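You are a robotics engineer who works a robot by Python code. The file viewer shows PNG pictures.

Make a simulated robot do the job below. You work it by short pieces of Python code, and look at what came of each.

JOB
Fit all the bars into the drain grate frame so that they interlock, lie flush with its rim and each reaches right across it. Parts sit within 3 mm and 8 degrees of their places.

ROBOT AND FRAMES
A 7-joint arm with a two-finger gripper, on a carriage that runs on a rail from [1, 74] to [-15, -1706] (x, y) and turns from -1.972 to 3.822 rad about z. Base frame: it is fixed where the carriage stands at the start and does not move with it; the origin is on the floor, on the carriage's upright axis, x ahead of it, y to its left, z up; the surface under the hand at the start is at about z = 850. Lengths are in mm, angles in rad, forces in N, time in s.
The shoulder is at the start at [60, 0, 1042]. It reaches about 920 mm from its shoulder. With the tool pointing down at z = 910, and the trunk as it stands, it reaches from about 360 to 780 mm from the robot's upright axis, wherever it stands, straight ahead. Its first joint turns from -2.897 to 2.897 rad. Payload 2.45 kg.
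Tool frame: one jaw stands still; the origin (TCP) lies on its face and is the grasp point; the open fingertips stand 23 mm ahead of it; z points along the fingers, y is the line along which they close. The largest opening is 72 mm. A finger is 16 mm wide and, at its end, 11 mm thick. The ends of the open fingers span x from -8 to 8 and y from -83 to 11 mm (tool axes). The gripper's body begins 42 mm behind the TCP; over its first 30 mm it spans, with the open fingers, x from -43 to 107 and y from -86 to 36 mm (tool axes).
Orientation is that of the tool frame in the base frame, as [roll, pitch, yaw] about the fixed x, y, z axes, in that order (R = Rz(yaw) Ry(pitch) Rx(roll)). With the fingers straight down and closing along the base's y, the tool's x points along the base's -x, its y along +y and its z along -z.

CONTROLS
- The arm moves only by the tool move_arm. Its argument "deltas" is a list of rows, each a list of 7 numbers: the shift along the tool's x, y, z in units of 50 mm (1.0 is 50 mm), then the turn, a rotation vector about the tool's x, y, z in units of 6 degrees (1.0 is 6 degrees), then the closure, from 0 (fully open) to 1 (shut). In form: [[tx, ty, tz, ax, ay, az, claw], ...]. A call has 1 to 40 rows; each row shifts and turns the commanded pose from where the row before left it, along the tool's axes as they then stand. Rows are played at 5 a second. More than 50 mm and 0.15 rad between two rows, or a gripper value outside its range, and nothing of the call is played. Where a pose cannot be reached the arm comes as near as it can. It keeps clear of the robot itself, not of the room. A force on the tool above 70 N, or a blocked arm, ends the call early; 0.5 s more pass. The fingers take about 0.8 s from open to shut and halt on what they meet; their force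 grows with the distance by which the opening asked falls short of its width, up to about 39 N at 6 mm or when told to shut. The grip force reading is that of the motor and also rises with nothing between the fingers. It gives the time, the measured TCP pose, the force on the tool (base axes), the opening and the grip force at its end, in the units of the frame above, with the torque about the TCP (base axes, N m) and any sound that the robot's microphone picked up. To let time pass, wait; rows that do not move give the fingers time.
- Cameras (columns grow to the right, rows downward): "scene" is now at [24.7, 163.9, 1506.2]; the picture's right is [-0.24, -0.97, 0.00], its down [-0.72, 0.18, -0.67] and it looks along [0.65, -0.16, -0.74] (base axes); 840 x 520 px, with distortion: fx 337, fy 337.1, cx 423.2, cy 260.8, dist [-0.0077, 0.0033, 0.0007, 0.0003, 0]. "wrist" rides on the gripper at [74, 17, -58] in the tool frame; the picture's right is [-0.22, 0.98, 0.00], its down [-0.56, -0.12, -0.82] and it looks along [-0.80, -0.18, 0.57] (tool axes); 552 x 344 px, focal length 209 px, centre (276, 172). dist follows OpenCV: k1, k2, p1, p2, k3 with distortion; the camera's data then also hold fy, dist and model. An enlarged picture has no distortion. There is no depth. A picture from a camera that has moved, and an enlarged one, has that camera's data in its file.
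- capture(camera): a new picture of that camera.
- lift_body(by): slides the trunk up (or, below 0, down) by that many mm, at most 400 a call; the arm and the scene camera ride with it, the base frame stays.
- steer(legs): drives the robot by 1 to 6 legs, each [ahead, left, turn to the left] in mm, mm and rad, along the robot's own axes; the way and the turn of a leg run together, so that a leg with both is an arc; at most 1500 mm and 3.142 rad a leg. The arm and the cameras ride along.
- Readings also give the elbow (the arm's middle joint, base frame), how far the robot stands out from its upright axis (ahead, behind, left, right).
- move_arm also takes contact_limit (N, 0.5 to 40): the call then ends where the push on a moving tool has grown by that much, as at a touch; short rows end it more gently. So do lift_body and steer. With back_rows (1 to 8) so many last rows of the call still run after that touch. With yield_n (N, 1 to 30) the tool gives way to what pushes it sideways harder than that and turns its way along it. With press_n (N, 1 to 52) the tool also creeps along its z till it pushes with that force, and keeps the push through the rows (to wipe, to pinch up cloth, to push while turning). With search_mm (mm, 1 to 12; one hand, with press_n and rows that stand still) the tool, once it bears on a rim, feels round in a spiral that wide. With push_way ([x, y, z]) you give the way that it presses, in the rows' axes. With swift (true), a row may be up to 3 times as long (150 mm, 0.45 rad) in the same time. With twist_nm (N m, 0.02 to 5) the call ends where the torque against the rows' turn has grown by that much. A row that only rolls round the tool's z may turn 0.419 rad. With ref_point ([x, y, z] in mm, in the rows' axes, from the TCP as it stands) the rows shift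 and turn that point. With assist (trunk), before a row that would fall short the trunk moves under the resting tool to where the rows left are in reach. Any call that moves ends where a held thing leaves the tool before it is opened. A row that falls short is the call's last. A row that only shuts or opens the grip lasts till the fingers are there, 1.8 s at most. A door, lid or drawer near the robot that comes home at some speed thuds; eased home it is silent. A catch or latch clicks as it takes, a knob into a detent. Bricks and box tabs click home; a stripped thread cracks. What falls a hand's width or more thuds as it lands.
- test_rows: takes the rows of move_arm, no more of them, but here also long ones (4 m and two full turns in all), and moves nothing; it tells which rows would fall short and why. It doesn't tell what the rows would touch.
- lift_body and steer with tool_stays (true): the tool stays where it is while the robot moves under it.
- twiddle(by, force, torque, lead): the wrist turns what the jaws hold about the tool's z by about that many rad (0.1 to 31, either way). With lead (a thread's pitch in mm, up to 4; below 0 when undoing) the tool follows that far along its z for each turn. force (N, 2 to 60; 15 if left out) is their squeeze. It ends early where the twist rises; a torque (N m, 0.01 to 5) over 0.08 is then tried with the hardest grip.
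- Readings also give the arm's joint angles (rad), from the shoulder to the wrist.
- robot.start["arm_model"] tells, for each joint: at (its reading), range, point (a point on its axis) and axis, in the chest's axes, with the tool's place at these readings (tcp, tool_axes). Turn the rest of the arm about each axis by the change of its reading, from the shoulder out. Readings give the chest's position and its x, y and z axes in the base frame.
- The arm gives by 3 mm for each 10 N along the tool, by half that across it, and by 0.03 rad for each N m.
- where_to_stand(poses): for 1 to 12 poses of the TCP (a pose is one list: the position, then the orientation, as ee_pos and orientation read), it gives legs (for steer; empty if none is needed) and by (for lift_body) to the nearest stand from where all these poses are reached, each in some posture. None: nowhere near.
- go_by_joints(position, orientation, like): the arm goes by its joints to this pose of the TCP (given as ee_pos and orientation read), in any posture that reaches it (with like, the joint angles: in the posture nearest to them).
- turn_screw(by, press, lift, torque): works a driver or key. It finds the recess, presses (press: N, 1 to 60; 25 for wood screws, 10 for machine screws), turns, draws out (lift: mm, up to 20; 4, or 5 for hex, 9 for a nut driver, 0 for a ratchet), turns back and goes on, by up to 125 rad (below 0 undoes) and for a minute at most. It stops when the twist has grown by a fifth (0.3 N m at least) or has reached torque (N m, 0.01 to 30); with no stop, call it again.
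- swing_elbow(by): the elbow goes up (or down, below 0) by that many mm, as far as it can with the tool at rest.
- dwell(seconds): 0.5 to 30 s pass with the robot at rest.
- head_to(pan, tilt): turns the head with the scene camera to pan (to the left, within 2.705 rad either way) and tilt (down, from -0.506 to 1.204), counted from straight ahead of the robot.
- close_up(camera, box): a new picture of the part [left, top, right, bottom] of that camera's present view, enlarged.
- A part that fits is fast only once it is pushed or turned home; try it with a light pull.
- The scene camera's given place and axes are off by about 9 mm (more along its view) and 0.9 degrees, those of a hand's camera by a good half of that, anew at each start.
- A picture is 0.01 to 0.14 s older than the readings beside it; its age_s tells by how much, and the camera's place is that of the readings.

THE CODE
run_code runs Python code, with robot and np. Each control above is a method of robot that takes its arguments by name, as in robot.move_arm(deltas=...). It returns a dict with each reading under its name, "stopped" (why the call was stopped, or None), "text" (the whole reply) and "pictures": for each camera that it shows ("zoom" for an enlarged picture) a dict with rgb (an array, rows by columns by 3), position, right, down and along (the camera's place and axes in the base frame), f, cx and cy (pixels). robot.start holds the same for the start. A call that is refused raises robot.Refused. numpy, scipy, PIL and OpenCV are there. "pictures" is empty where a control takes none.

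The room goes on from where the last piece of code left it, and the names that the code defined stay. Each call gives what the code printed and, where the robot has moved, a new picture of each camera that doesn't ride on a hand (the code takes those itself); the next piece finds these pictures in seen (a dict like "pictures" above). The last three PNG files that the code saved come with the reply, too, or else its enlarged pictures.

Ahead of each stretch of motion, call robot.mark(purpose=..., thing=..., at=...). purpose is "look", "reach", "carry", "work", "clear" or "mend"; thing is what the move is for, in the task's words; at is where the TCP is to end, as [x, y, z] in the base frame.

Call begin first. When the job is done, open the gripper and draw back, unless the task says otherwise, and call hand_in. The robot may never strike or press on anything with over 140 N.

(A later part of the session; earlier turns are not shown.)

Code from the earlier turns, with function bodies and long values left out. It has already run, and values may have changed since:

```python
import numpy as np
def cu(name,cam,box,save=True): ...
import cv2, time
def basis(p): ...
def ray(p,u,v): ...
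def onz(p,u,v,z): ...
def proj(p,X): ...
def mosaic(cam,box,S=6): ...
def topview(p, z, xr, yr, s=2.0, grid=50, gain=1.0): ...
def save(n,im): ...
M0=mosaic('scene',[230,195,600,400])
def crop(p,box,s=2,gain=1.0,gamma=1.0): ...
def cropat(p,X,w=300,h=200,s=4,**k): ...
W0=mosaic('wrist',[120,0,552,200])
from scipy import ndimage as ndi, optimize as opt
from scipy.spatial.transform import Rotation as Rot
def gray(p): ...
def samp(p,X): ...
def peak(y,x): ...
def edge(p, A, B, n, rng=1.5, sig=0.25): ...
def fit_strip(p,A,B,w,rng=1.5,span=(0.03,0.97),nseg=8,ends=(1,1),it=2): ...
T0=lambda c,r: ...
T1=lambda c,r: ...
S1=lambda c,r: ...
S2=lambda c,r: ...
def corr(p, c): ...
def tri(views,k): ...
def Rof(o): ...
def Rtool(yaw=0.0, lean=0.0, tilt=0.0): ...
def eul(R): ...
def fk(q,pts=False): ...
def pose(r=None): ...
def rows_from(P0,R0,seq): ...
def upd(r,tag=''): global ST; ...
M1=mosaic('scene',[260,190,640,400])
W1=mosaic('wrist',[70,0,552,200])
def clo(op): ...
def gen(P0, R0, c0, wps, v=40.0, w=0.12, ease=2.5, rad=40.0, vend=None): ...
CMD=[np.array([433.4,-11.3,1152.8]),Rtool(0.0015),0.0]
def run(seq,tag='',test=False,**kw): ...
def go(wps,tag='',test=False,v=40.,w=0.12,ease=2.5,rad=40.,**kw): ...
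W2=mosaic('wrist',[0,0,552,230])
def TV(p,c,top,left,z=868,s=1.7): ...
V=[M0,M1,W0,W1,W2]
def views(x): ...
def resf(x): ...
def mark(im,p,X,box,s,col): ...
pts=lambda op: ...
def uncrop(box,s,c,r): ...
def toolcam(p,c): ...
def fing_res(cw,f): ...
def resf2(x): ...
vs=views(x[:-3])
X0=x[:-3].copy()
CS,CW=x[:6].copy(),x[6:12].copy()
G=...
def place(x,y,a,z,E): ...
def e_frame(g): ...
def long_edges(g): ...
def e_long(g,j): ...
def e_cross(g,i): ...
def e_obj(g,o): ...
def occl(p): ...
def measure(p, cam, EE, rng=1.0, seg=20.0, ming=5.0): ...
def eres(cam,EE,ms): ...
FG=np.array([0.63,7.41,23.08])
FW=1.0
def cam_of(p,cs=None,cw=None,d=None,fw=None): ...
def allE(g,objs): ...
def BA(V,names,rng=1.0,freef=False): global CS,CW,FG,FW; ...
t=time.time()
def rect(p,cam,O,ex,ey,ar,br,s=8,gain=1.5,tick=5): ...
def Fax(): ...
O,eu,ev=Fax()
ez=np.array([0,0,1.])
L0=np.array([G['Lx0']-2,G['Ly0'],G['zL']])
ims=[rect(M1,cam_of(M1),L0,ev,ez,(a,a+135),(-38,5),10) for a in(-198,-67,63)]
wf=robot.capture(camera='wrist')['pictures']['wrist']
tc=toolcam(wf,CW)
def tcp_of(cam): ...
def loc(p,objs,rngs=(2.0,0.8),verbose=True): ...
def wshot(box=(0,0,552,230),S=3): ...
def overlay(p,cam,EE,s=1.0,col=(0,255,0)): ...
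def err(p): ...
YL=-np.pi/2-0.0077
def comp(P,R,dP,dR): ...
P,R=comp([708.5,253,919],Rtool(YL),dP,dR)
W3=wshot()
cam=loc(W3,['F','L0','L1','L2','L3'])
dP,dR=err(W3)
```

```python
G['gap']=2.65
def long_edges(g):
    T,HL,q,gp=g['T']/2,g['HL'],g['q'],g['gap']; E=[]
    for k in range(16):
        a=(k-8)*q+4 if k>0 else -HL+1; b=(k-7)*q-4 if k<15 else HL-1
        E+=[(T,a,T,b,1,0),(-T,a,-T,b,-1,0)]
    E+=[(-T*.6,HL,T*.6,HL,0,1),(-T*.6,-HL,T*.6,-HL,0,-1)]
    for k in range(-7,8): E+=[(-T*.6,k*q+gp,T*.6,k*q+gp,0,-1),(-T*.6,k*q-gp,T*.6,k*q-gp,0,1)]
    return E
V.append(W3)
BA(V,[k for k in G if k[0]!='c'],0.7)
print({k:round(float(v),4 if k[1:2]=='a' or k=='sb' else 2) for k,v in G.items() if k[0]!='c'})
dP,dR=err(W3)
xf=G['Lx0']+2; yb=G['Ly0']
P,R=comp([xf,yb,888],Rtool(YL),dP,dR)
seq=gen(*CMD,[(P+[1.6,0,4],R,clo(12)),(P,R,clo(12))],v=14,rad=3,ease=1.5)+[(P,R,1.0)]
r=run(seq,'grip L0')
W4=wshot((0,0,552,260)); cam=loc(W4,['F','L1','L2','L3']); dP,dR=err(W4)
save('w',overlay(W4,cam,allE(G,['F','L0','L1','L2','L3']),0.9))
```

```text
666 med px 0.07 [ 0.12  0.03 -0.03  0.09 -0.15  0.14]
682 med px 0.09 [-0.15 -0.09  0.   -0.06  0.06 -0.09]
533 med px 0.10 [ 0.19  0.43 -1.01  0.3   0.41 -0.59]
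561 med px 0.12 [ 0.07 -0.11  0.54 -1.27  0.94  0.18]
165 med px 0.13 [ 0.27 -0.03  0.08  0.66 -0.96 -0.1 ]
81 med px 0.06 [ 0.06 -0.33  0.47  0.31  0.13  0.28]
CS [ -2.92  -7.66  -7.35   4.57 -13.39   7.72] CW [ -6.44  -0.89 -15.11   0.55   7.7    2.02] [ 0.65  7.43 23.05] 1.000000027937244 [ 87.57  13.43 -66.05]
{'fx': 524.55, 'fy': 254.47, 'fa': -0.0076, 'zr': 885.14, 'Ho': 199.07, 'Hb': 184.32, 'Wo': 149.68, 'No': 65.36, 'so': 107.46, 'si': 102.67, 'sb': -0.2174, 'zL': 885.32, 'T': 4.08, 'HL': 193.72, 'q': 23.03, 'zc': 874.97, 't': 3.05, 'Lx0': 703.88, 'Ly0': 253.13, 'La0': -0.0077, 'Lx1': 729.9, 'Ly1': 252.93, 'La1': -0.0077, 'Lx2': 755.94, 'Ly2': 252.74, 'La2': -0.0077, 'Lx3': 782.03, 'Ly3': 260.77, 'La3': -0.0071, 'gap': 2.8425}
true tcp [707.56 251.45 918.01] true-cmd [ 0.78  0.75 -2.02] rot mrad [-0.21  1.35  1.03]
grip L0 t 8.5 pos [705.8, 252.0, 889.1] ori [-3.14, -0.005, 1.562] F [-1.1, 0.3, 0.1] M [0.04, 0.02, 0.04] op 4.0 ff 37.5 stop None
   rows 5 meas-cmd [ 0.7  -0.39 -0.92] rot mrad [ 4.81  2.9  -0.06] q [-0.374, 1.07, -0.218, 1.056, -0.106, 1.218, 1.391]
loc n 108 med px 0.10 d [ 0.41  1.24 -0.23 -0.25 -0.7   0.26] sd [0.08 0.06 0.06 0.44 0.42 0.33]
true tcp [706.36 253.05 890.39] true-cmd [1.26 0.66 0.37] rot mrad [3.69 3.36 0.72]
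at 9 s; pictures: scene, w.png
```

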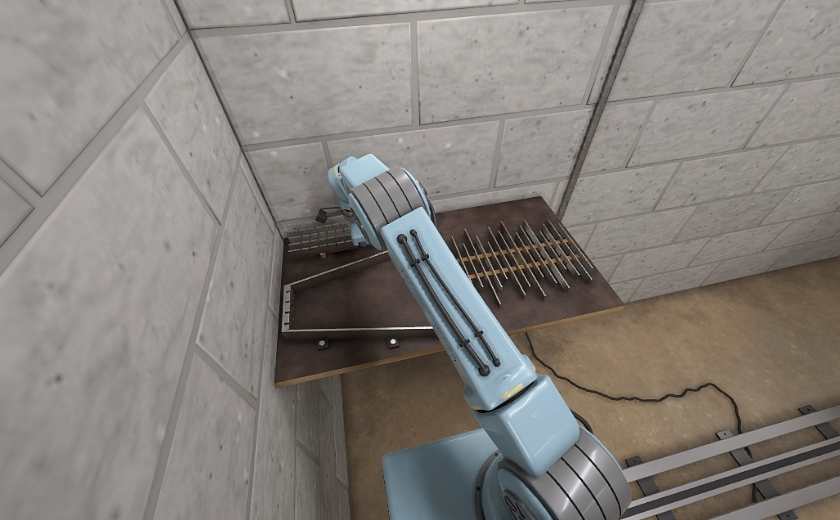

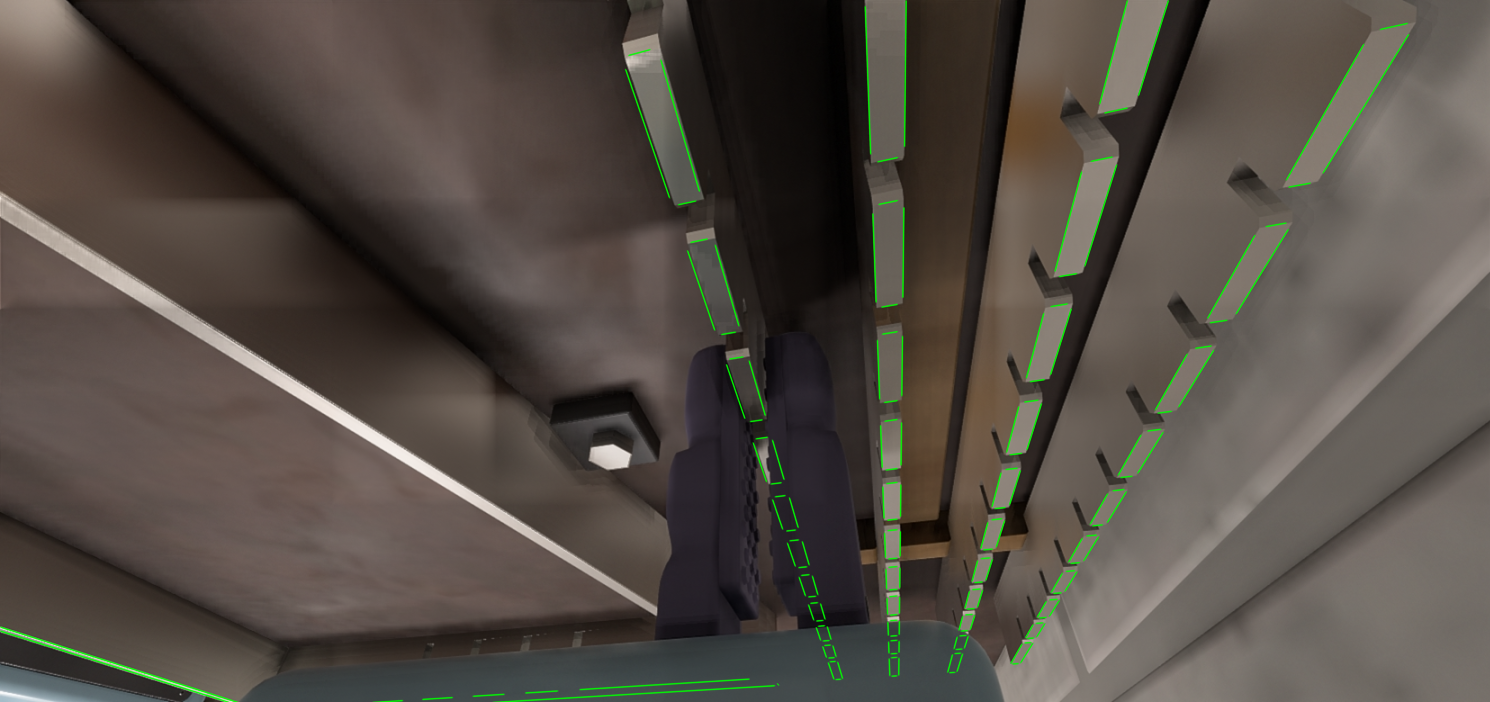

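```python
def local_long():
    return place(0,0,0,0,long_edges(G))   # bar frame: y along, z up, origin top middle
def local_cross(i):
    l,t=G[f'cl{i}'],G['t']/2
    return place(0,0,0,0,[(-l+2,t,l-2,t,0,1),(-l+2,-t,l-2,-t,0,-1),(l,-t*.6,l,t*.6,1,0),(-l,-t*.6,-l,t*.6,-1,0)])
def xf_edges(E,P,R):
    o=E@R.T; o[:,:2]+=P; return o
def Rz(a): return Rot.from_euler('z',a).as_matrix()
def fit_inhand(p,E,B0,sig=(1,1,1,.01,.01,.01),rngs=(1.2,0.6)):
    # B0=(P,R) bar in tool frame; perturbation in the bar's own axes
    tc=toolcam({k:p[k] for k in('f','cx','cy')},CW); x=np.zeros(6)
    B=lambda x:(B0[0]+B0[1]@x[:3],B0[1]@Rot.from_rotvec(x[3:]).as_matrix())
    for rng in rngs:
        EE=xf_edges(E,*B(x)); ms=measure(p,tc,EE,rng,seg=8,ming=2.5)
        u=ms[:,2]/p['f']-p['cy']/p['f']; ms=ms[u<-0.08]
        def f(x):
            e=eres(tc,xf_edges(E,*B(x)),ms)/(0.3+0.05*ms[:,3]); return np.r_[np.sign(e)*np.sqrt(np.log1p(e*e)),x/np.array(sig)]
        sol=opt.least_squares(f,x,x_scale=[1,1,1,.005,.005,.005]); x=sol.x
    print('inhand n',len(ms),'med %.2f'%np.median(abs(eres(tc,xf_edges(E,*B(x)),ms))),x*[1,1,1,1e3,1e3,1e3],'sd',np.sqrt(np.diag(np.linalg.inv(sol.jac.T@sol.jac)))*[1,1,1,1e3,1e3,1e3],'bar in tool',B(x)[0])
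    return B(x)
Pt,Rt=tcp_of(cam_of(W4))
B0=(Rt.T@(np.array([G['Lx0'],G['Ly0'],G['zL']])-Pt),Rt.T@Rz(G['La0']))
HB=fit_inhand(W4,local_long(),B0,sig=(1,.5,.15,.001,.005,.003))
print(Rot.from_matrix(HB[1]@Rtool(-np.pi/2)).as_rotvec()*1e3)
def tool_for(Pb,Rb,HB): R=Rb@HB[1].T; return Pb-R@HB[0],R
O,eu,ev=Fax()
Pg,Rg=tool_for(O+eu*45+ez*35.5,Rz(G['fa']),HB)
robot.mark(purpose='carry',thing='first long bar into the far slots',at=(Pg-ez*35.5).tolist())
P,R=comp(Pg,Rg,np.array([1,0.8,-1.]),np.array([1,2,0.8])*1e-3)
r=go([(CMD[0]+ez*50,CMD[1],1.0,22,18),(P+ez*14,R,1.0,14,35),(P,R,1.0,0,18)],'carry L0')
W5=wshot((0,0,552,260)); cam=loc(W5,['F']); dP,dR=err(W5)
HB2=fit_inhand(W5,local_long(),HB,sig=(.3,.5,.3,.005,.003,.002))
Pt,Rt=tcp_of(cam); EB=xf_edges(local_long(),Pt+Rt@HB2[0],Rt@HB2[1])
save('w',overlay(W5,cam,np.concatenate([e_frame(G),EB]),0.9))
```

```text
inhand n 11 med 0.11 [ 0.32 -0.1  -0.01 -0.04 -0.14  0.16] sd [0.1  0.09 0.13 1.   4.99 1.96] bar in tool [-0.06 -2.15  5.09]
[-2.18 -3.91 -0.51]
carry L0 t 10.9 pos [571.9, 252.5, 925.1] ori [3.141, -0.005, 1.562] F [0.5, -0.1, -3.9] M [0.02, 0.01, 0.01] op 4.0 ff 37.3 stop None
   rows 10 meas-cmd [ 1.19 -0.85 -1.63] rot mrad [ 2.06 -0.78  0.13] q [-0.501, 0.731, -0.234, 1.686, 0.007, 0.874, 1.499]
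loc n 63 med px 0.14 d [-0.31  1.21 -0.55  0.21  1.68 -0.73] sd [0.3  0.43 0.37 0.52 0.65 0.95]
true tcp [572.79 252.81 926.73] true-cmd [ 2.08 -0.54  0.  ] rot mrad [1.17 1.35 0.88]
inhand n 8 med 0.10 [-0.01  0.01  0.08  0.04 -0.04 -0.27] sd [0.09 0.14 0.26 4.48 3.   1.53] bar in tool [-0.05 -2.16  5.01]
at 11 s; pictures: scene, w.png
```

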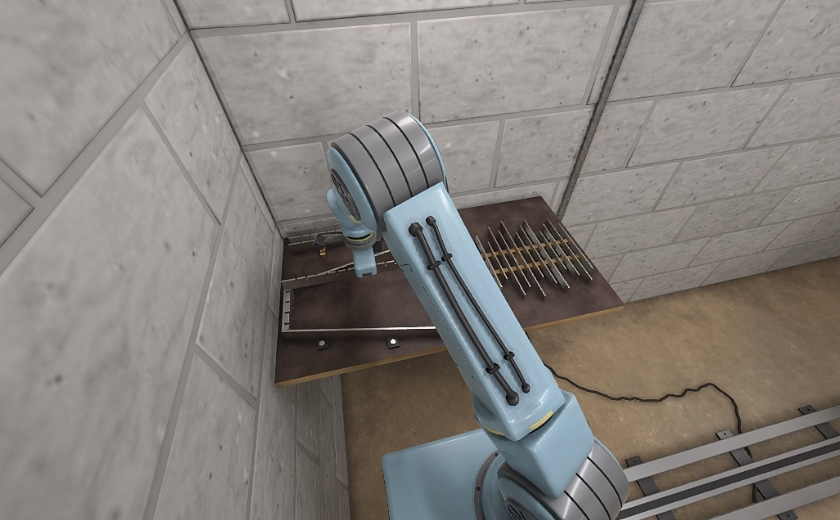

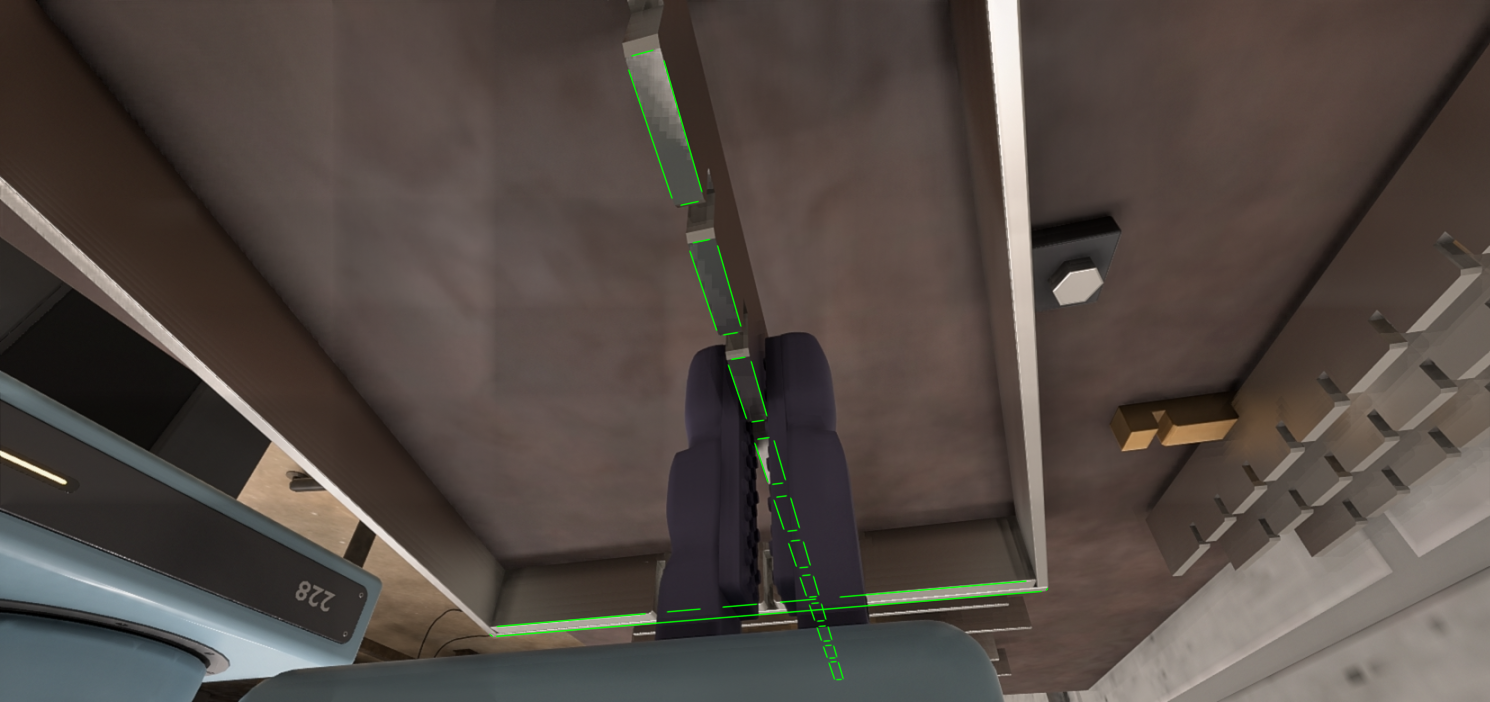

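```python
def sshot(box,S=6):
    p=mosaic('scene',list(box),S); p['cam']='s'
    for k in('position','right','down','along'): p[k]=M1[k]
    p['d']=M1['d'].copy(); return p
cam=loc(W5,['F','L1','L2','L3']); dP,dR=err(W5)
Pt,Rt=tcp_of(cam); Pb,Rb=Pt+Rt@HB2[0],Rt@HB2[1]
def ends(Pb,Rb,hl,h,axis=1):
    O,eu,ev=Fax(); Rf=np.array([eu,ev,ez]); o=[]
    for s in(1,0,-1):
        v=np.array([0,0,-h],float); v[axis]=s*hl; o.append(Rf@(Pb+Rb@v-O))
    print('bottom ends in frame axes',np.array(o).round(2).tolist(),'rot',Rot.from_matrix(Rf@Rb).as_rotvec()*1e3); return np.array(o)
ends(Pb,Rb,193.6,30)
S5=sshot([270,225,410,340]); sc=cam_of(S5)
def long_outline(): 
    T,HL=2.0,193.6
    return place(0,0,0,0,[(-T,-HL,-T,HL,-1,0)])+np.array([[0,0,-30],[0,0,-30],[0,0,0]]), np.array([[[-T,HL,0],[-T,HL,-30],[0,1,0]]])
EB=xf_edges(np.concatenate([local_long(),*long_outline()]),Pb,Rb)
im=overlay(S5,sc,np.concatenate([e_frame(G),EB]),3); save('c1',im[700:1500,100:1500])
save('c2',cv2.resize(S5['rgb'],None,fx=3,fy=3,interpolation=cv2.INTER_CUBIC)[700:1500,100:1500])
```

```text
loc n 118 med px 0.09 d [-0.75  1.02 -0.95  0.31  2.71  0.42] sd [0.09 0.09 0.1  0.37 0.28 0.38]
true tcp [572.58 253.31 926.81] true-cmd [ 1.87 -0.04  0.08] rot mrad [ 0.93 -0.17  1.06]
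bottom ends in frame axes [[45.95, 192.78, 6.65], [45.95, -0.82, 6.65], [45.94, -194.42, 6.65]] rot [-0.02 -2.2  -0.01]
at 11 s; pictures: c1.png, c2.png
```

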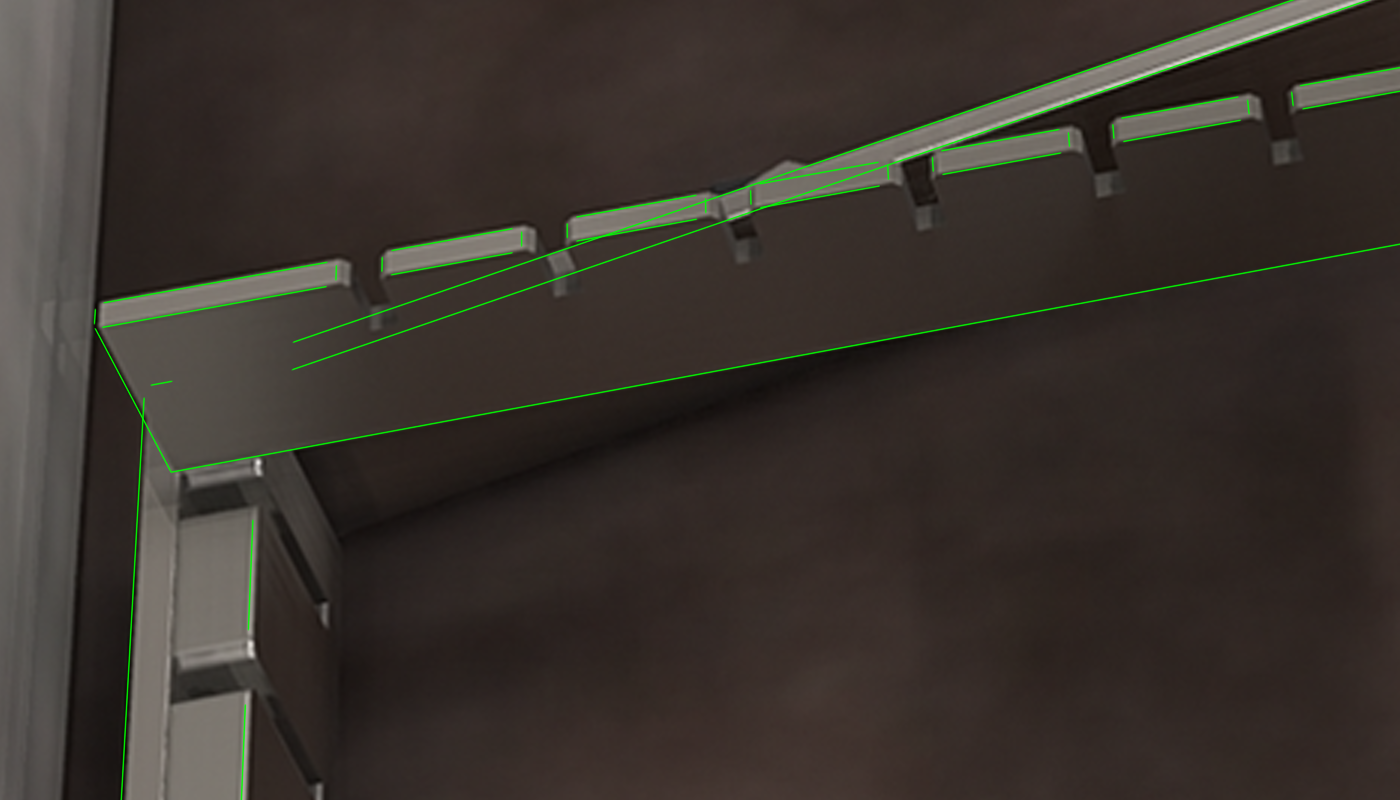

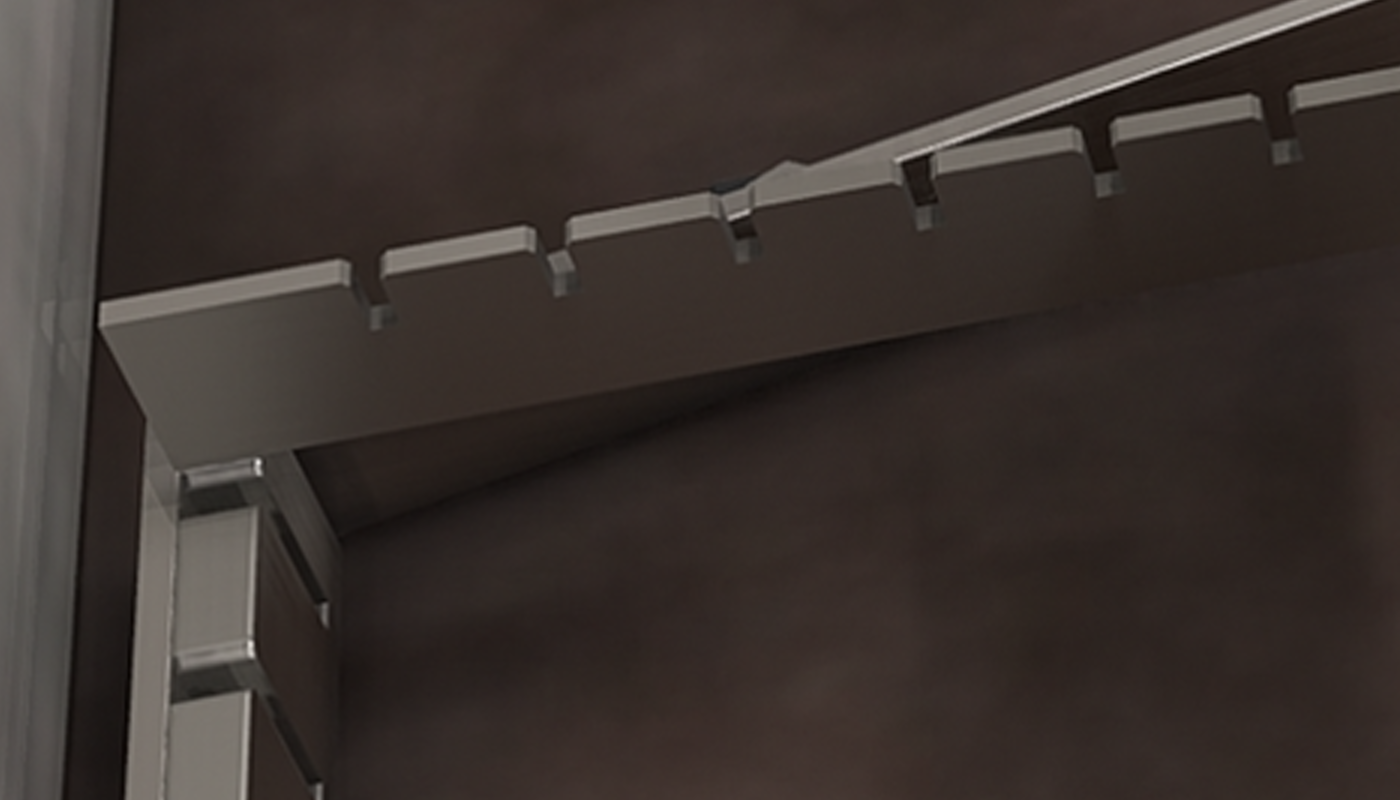

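```python
HB=HB2
def step_to(p,Pb_t,Rb_t,HB):
    dP,dR=err(p); Pg,Rg=tool_for(Pb_t,Rb_t,HB); return comp(Pg,Rg,dP,dR)
O,eu,ev=Fax()
P,R=step_to(W5,O+eu*45+ez*31.8,Rz(G['fa']),HB)
r=go([(P,R,1.0)],'lower L0',v=5,ease=1,contact_limit=5)
W6=wshot((0,0,552,260)); cam=loc(W6,['F','L1','L2','L3']); dP,dR=err(W6)
Pt,Rt=tcp_of(cam); Pb,Rb=Pt+Rt@HB[0],Rt@HB[1]; ends(Pb,Rb,193.6,30)
```

```text
true tcp [572.58 253.31 926.81] true-cmd [ 1.87 -0.04  0.08] rot mrad [ 0.93 -0.17  1.06]
lower L0 t 11.8 pos [570.7, 254.4, 921.5] ori [3.141, -0.005, 1.562] F [0.7, 0.3, -3.4] M [-0.01, -0.01, 0.0] op 4.0 ff 37.1 stop None
   rows 2 meas-cmd [ 0.86  0.22 -0.38] rot mrad [ 2.02 -2.98  0.12] q [-0.501, 0.738, -0.232, 1.691, 0.014, 0.86, 1.503]
loc n 118 med px 0.08 d [-0.3   0.62 -0.22  1.32  2.03 -0.17] sd [0.09 0.1  0.1  0.37 0.26 0.38]
true tcp [571.38 254.4  921.72] true-cmd [ 1.54  0.22 -0.16] rot mrad [ 1.28 -2.01  0.74]
bottom ends in frame axes [[44.79, 193.87, 1.63], [44.73, 0.27, 1.56], [44.67, -193.33, 1.49]] rot [ 0.37 -1.83 -0.32]
at 12 s; pictures: scene, 188_zoom.png, 189_zoom.png, 190_zoom.png
```

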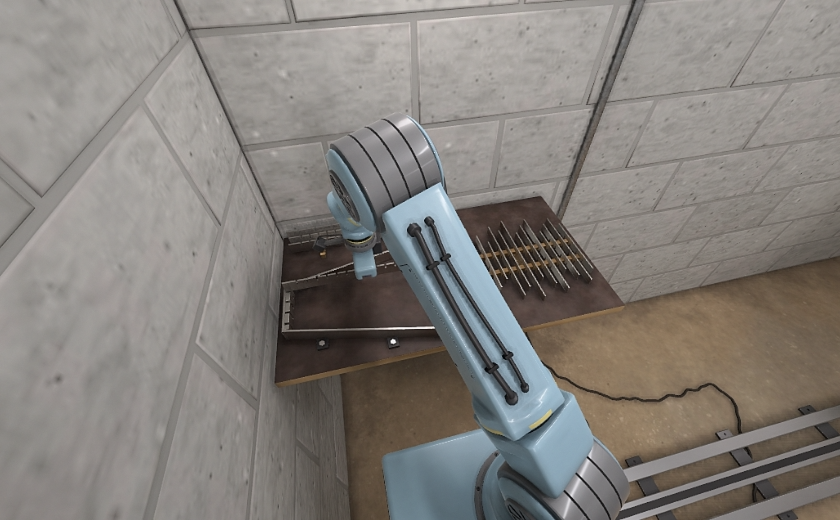

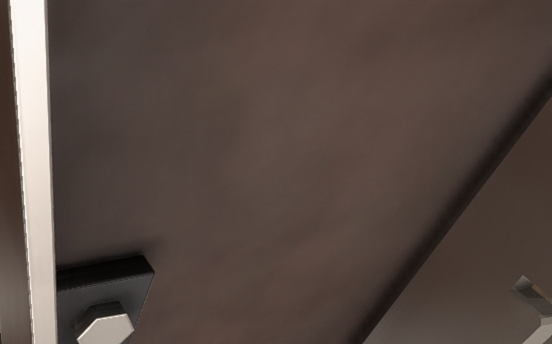

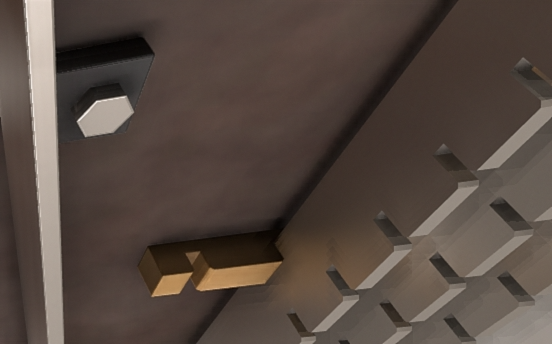

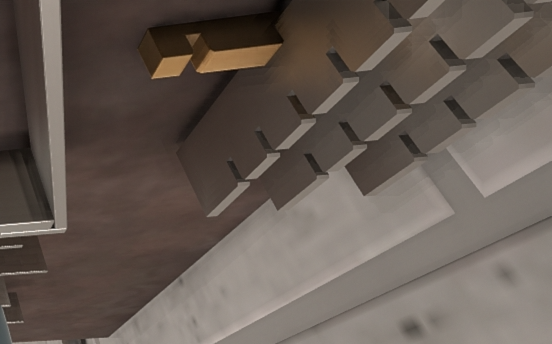

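```python
P,R=step_to(W6,O+eu*44.9+ev*0.1-ez*2.5,Rz(G['fa']),HB)
r=go([(P,R,1.0)],'insert L0',v=5,ease=1,contact_limit=12)
W7=wshot((0,0,552,260)); cam=loc(W7,['F','L1','L2','L3']); dP,dR=err(W7)
HB2=fit_inhand(W7,local_long(),HB,sig=(.3,.5,.5,.005,.003,.002))
Pt,Rt=tcp_of(cam); Pb,Rb=Pt+Rt@HB2[0],Rt@HB2[1]; ends(Pb,Rb,193.6,30)
S5=sshot([270,255,410,340]); save('c2',cv2.resize(S5['rgb'],None,fx=1.6,fy=1.6,interpolation=cv2.INTER_CUBIC))
```

```text
true tcp [571.38 254.4  921.72] true-cmd [ 1.54  0.22 -0.16] rot mrad [ 1.28 -2.01  0.74]
insert L0 t 13.8 pos [569.4, 253.2, 890.7] ori [3.141, -0.005, 1.562] F [-1.1, 0.4, 6.4] M [-0.06, 0.06, -0.06] op 4.0 ff 37.4 stop None
   rows 8 meas-cmd [-0.68 -0.82  2.89] rot mrad [ 2.38 -4.82 -0.2 ] q [-0.492, 0.792, -0.22, 1.702, 0.054, 0.785, 1.51]
loc n 88 med px 0.10 d [-0.03 -0.43  0.54  0.29  0.42  0.6 ] sd [0.1  0.13 0.14 0.51 0.29 0.38]
true tcp [571.35 254.64 890.38] true-cmd [1.27 0.62 2.57] rot mrad [ 2.13 -4.71  0.26]
inhand n 12 med 0.09 [ 0.    0.03  0.02  0.16 -0.05  0.1 ] sd [0.08 0.14 0.2  4.5  3.   1.48] bar in tool [-0.02 -2.16  5.  ]
bottom ends in frame axes [[44.8, 194.17, -29.56], [44.73, 0.57, -29.76], [44.66, -193.03, -29.96]] rot [ 1.03 -2.75 -0.38]
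at 14 s; pictures: scene, c2.png
```

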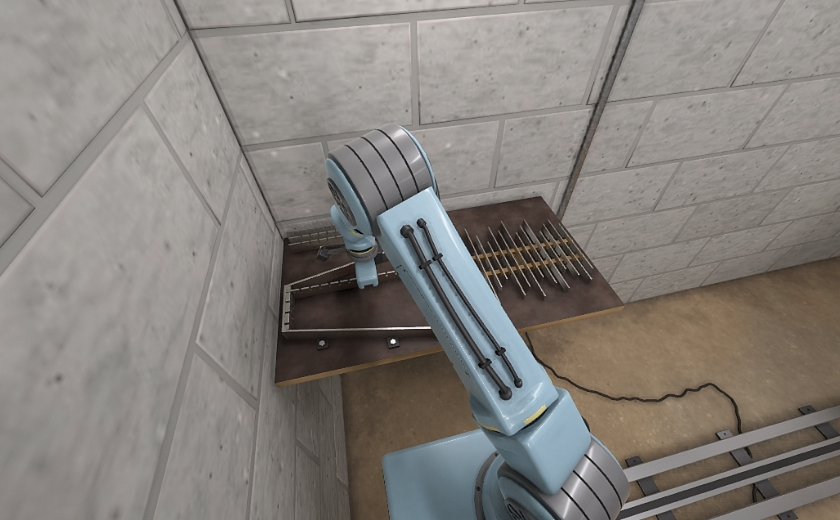

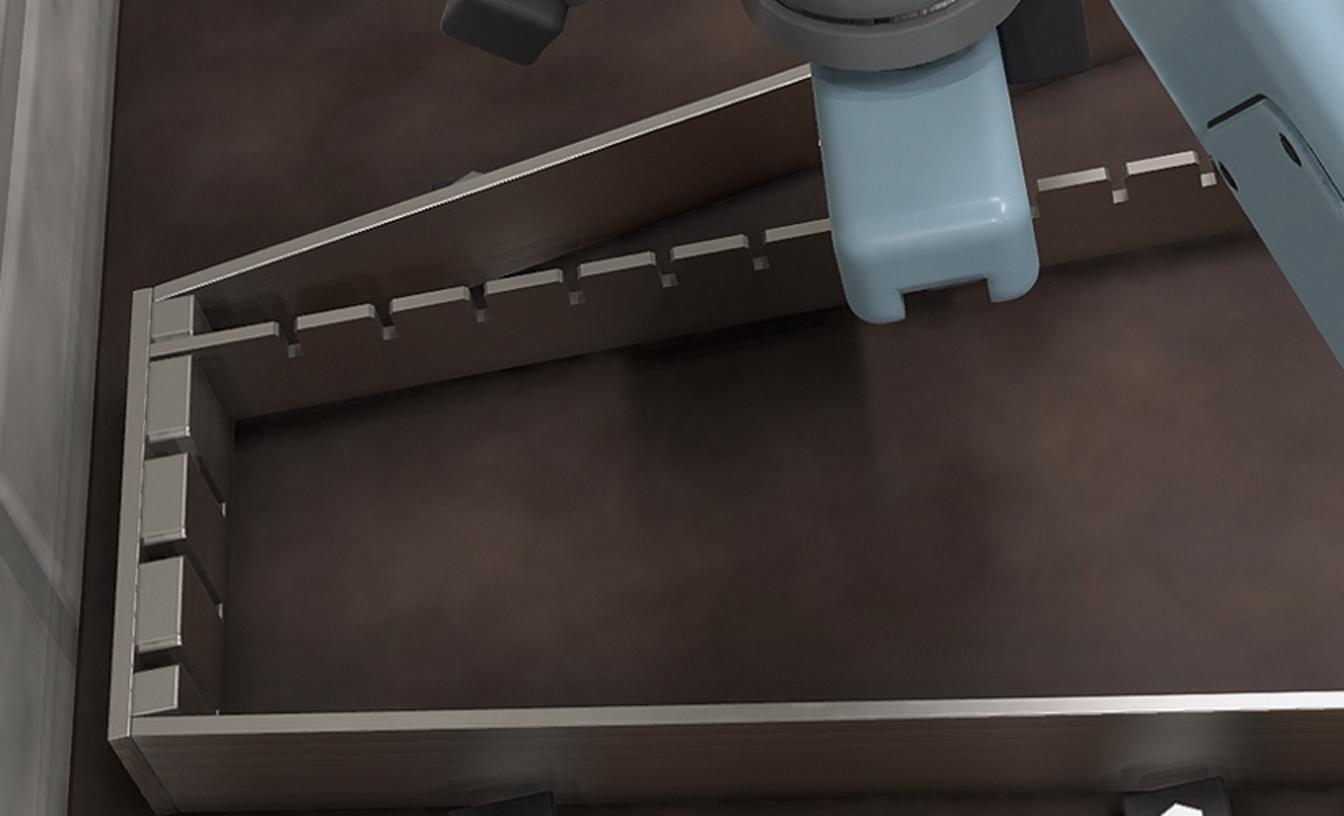

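```python
robot.mark(purpose='clear',thing='first long bar',at=[572.5,254,925])
P1=CMD[0]+[0.1,-0.5,2.0]; R1=CMD[1]
r=run([(P1,R1,1.0),(P1,R1,clo(12))],'release L0')
robot.mark(purpose='reach',thing='second long bar',at=[732,253,889])
P,R=comp([G['Lx1']+2+2.0,G['Ly1'],918],Rtool(YL),np.array([0.9,0.7,-1.5]),np.array([0,1.5,1])*1e-3)
r=go([(P1+[1.5,0,3],R1,clo(12),2,10),(P1+[1.5,0,48],R1,clo(12),18,25),(P+ez*16,R,clo(12),14,40),(P,R,clo(12),0,20)],'hover L1')
W8=wshot(); cam=loc(W8,['F','L1','L2','L3']); dP,dR=err(W8)
save('w',overlay(W8,cam,allE(G,W8['objs']),0.9)); print(r['stands out'])
```

```text
release L0 t 14.5 pos [569.5, 253.9, 888.9] ori [-3.139, -0.006, 1.562] F [0.4, 1.1, 0.9] M [0.02, -0.04, 0.01] op 12.3 ff 0.2 stop None
   rows 2 meas-cmd [-0.68  0.38 -0.91] rot mrad [ 3.41 -1.65 -0.19] q [-0.49, 0.792, -0.218, 1.7, 0.054, 0.789, 1.504]
hover L1 t 16.9 pos [734.9, 251.0, 917.6] ori [-3.141, -0.003, 1.561] F [0.1, 0.2, 0.0] M [0.01, -0.01, 0.0] op 12.3 ff 0.1 stop None
   rows 10 meas-cmd [ 1.9  -1.23 -1.9 ] rot mrad [ 3.01  2.06 -1.09] q [-0.347, 1.131, -0.237, 0.829, -0.175, 1.424, 1.33]
loc n 99 med px 0.08 d [ 0.92  0.33  0.03 -0.13 -0.45 -0.37] sd [0.09 0.09 0.09 0.59 0.42 0.44]
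true tcp [735.9  251.04 917.95] true-cmd [ 2.9  -1.19 -1.55] rot mrad [ 1.82  3.17 -0.09]
[787.0, 228.0, 288.0, 1987.0]
at 17 s; pictures: scene, w.png
```

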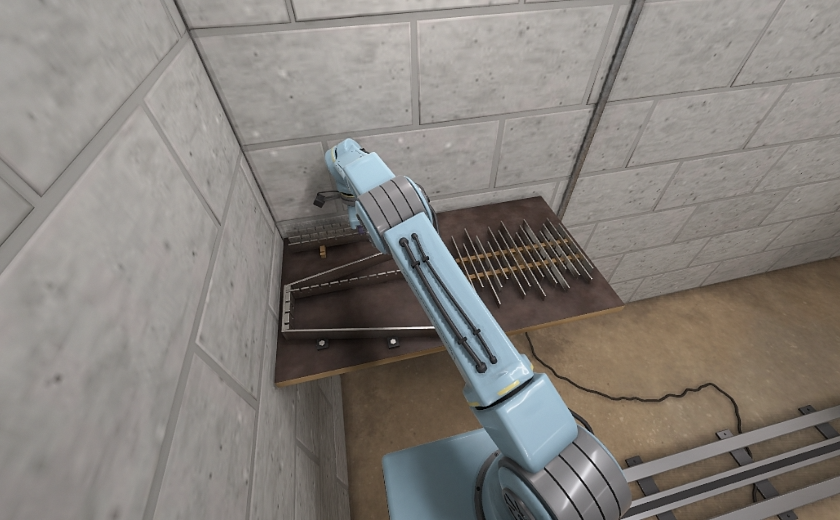

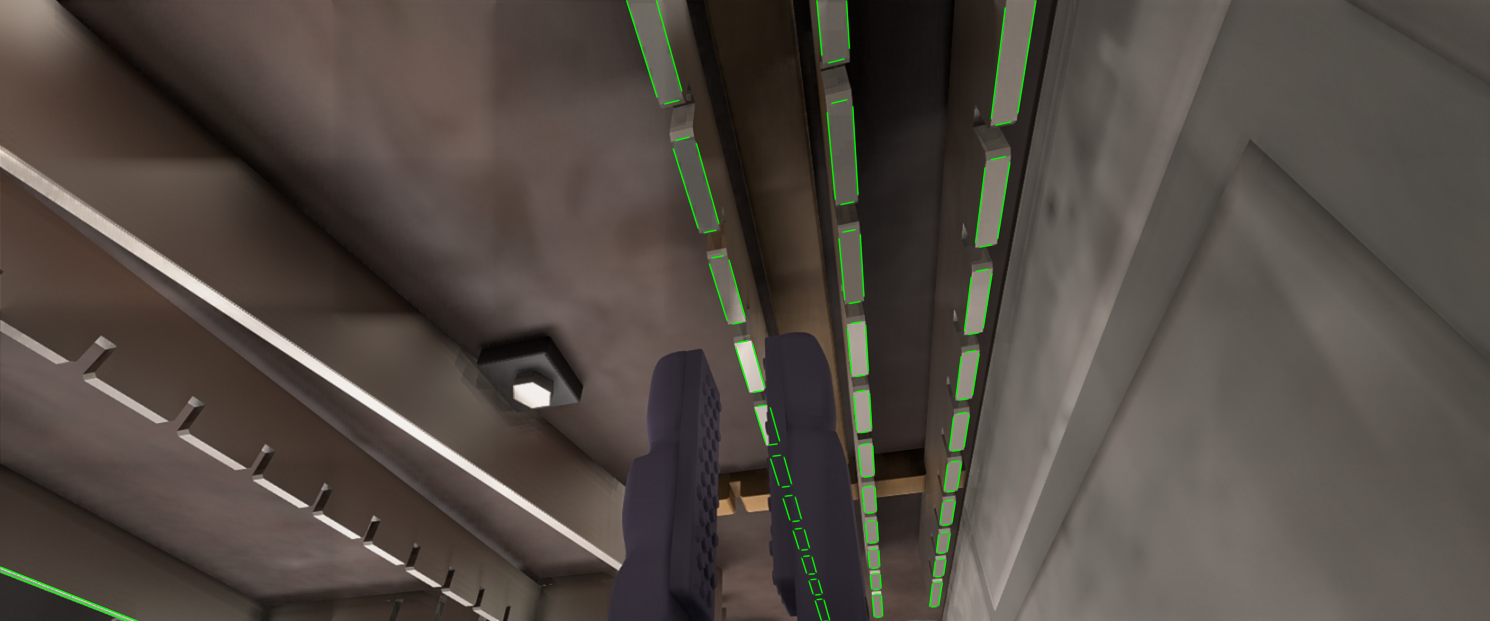

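```python
xf=G['Lx1']+2; yb=G['Ly1']
P,R=comp([xf,yb,888.5],Rtool(YL),dP+[0.2,0,1],dR)
seq=gen(*CMD,[(P+[1.8,0,5],R,clo(12)),(P,R,clo(12))],v=14,rad=3,ease=1.5)+[(P,R,1.0)]
r=run(seq,'grip L1')
W9=wshot((0,0,552,260)); cam=loc(W9,['F','L2','L3']); dP,dR=err(W9)
Pt,Rt=tcp_of(cam)
B0=(Rt.T@(np.array([G['Lx1'],G['Ly1'],G['zL']])-Pt),Rt.T@Rz(G['La1']))
HB=fit_inhand(W9,local_long(),B0,sig=(1,.5,.15,.001,.005,.003))
save('w',overlay(W9,cam,allE(G,['F','L1','L2','L3']),0.9))
```

```text
grip L1 t 18.4 pos [730.8, 253.1, 887.5] ori [3.134, -0.003, 1.563] F [4.0, 0.0, 2.2] M [-0.01, -0.1, -0.01] op 3.9 ff 37.2 stop None
   rows 5 meas-cmd [ 2.   -1.02 -1.55] rot mrad [ 4.76 -4.45 -0.18] q [-0.354, 1.147, -0.23, 0.887, -0.136, 1.325, 1.363]
loc n 78 med px 0.10 d [-1.01  0.43  0.14 -1.27  0.02 -0.72] sd [0.08 0.07 0.09 0.51 0.45 0.43]
true tcp [731.54 253.78 889.54] true-cmd [ 2.75 -0.33  0.48] rot mrad [ 4.91 -3.26 -0.08]
inhand n 12 med 0.17 [-0.53 -0.06 -0.03 -0.01 -0.22  0.13] sd [0.09 0.09 0.13 1.   4.99 1.7 ] bar in tool [-0.94 -2.19  4.23]
at 18 s; pictures: scene, w.png
```

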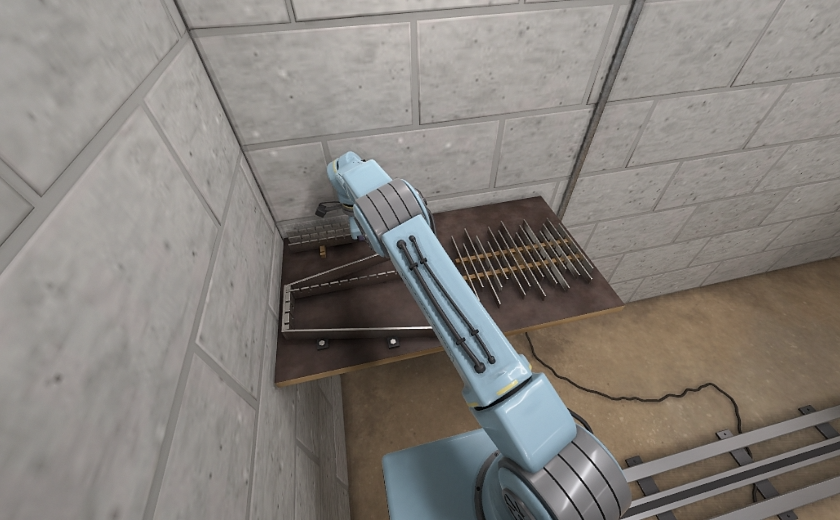

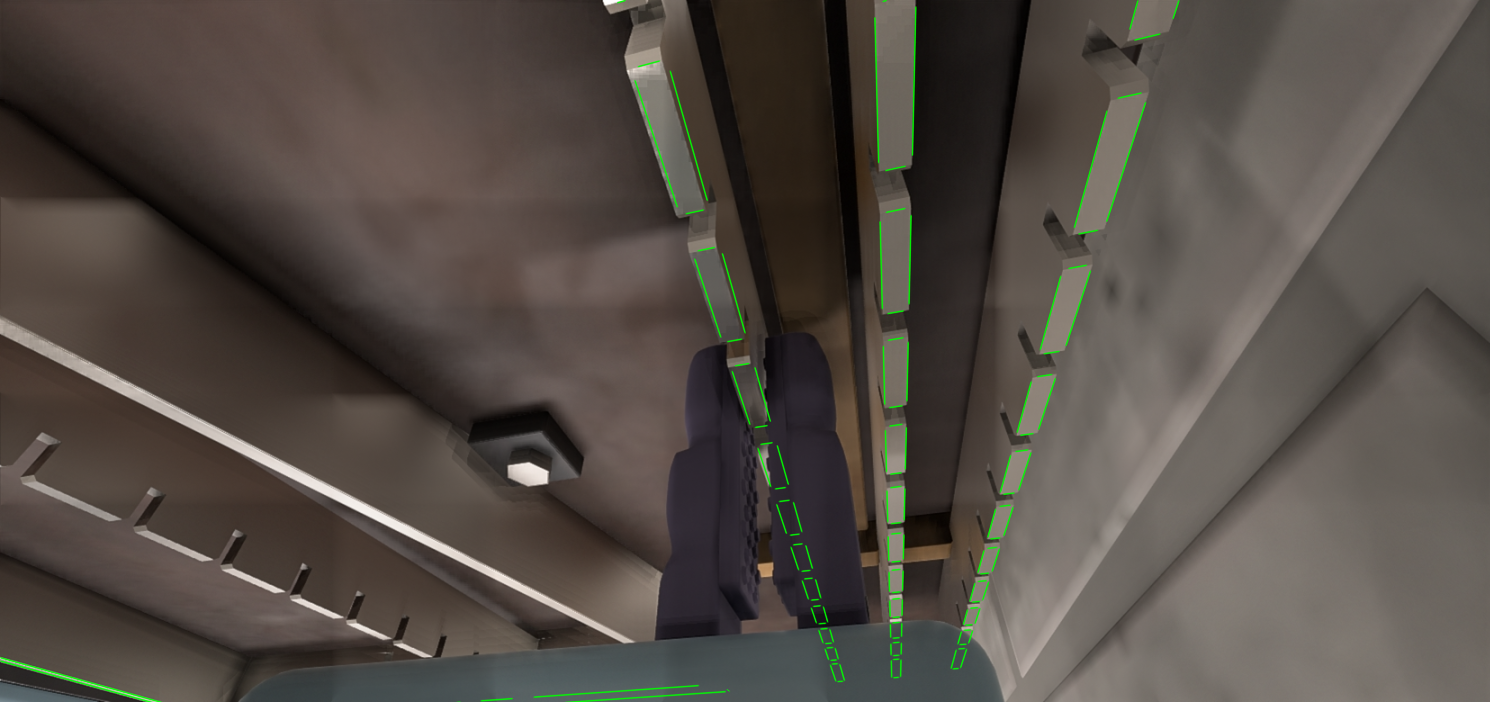

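```python
robot.mark(purpose='work',thing='long-bar rack, drawn 3 cm from the wall so the last bars can be gripped',at=[699,254,889.5])
O,eu,ev=Fax()
r=go([(CMD[0]-eu*33,CMD[1],1.0)],'drag',v=5,ease=1.5,contact_limit=14)
W10=wshot((0,0,552,260)); cam=loc(W10,['F']); dP,dR=err(W10)
save('w',overlay(W10,cam,allE(G,['F','L1','L2','L3']),0.9))
```

```text
drag t 19.6 pos [730.6, 253.2, 887.6] ori [3.13, -0.004, 1.56] F [4.1, -1.2, 0.6] M [0.15, -0.06, -0.01] op 3.9 ff 37.4 stop stopped in row 3: the force on the tool changed by as much as was asked; the commanded pose now lies on the row's line, as far along as the tool got
time: 19.6
ee_pos: [730.6, 253.2, 887.6]
orientation: [3.13, -0.004, 1.56]
wrist_force: [4.1, -1.2, 0.6]
moment: [0.15, -0.06, -0.01]
opening: 3.9
finger_force: 37.4
joint angles: [-0.356, 1.141, -0.23, 0.894, -0.133, 1.314, 1.367]
elbow: [423.7, 196.4, 1175.4]
joints allow a turn about the tool's z of: [2.269, -4.712]
trunk travel left (down, up): [-525.0, 65.0]
robot x, y, heading: [1.7, 69.1, 0.001]
stands out: [779.0, 228.0, 291.0, 1987.0]
chest position: [1.9, 69.6, 1041.7]
chest axes: [[1.0, -0.0016, -0.0002], [0.0016, 1.0, 0.0001], [0.0002, -0.0001, 1.0]]
head pan, tilt: [-0.239, 0.84]
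stopped in row 3: the force on the tool changed by as much as was asked; the commanded pose now lies on the row's line, as far along as the tool got
   rows 9 meas-cmd [34.8  -1.17 -1.45] rot mrad [ 5.72 -8.47 -3.19] q [-0.356, 1.141, -0.23, 0.894, -0.133, 1.314, 1.367]
loc n 24 med px 0.20 d [-0.47  0.48 -0.06  0.84  0.1  -0.62] sd [0.63 0.41 0.66 0.8  1.18 1.  ]
true tcp [730.73 253.78 889.22] true-cmd [0.13 0.58 1.62] rot mrad [-1.29  0.19  3.61]
at 20 s; pictures: scene, w.png
```

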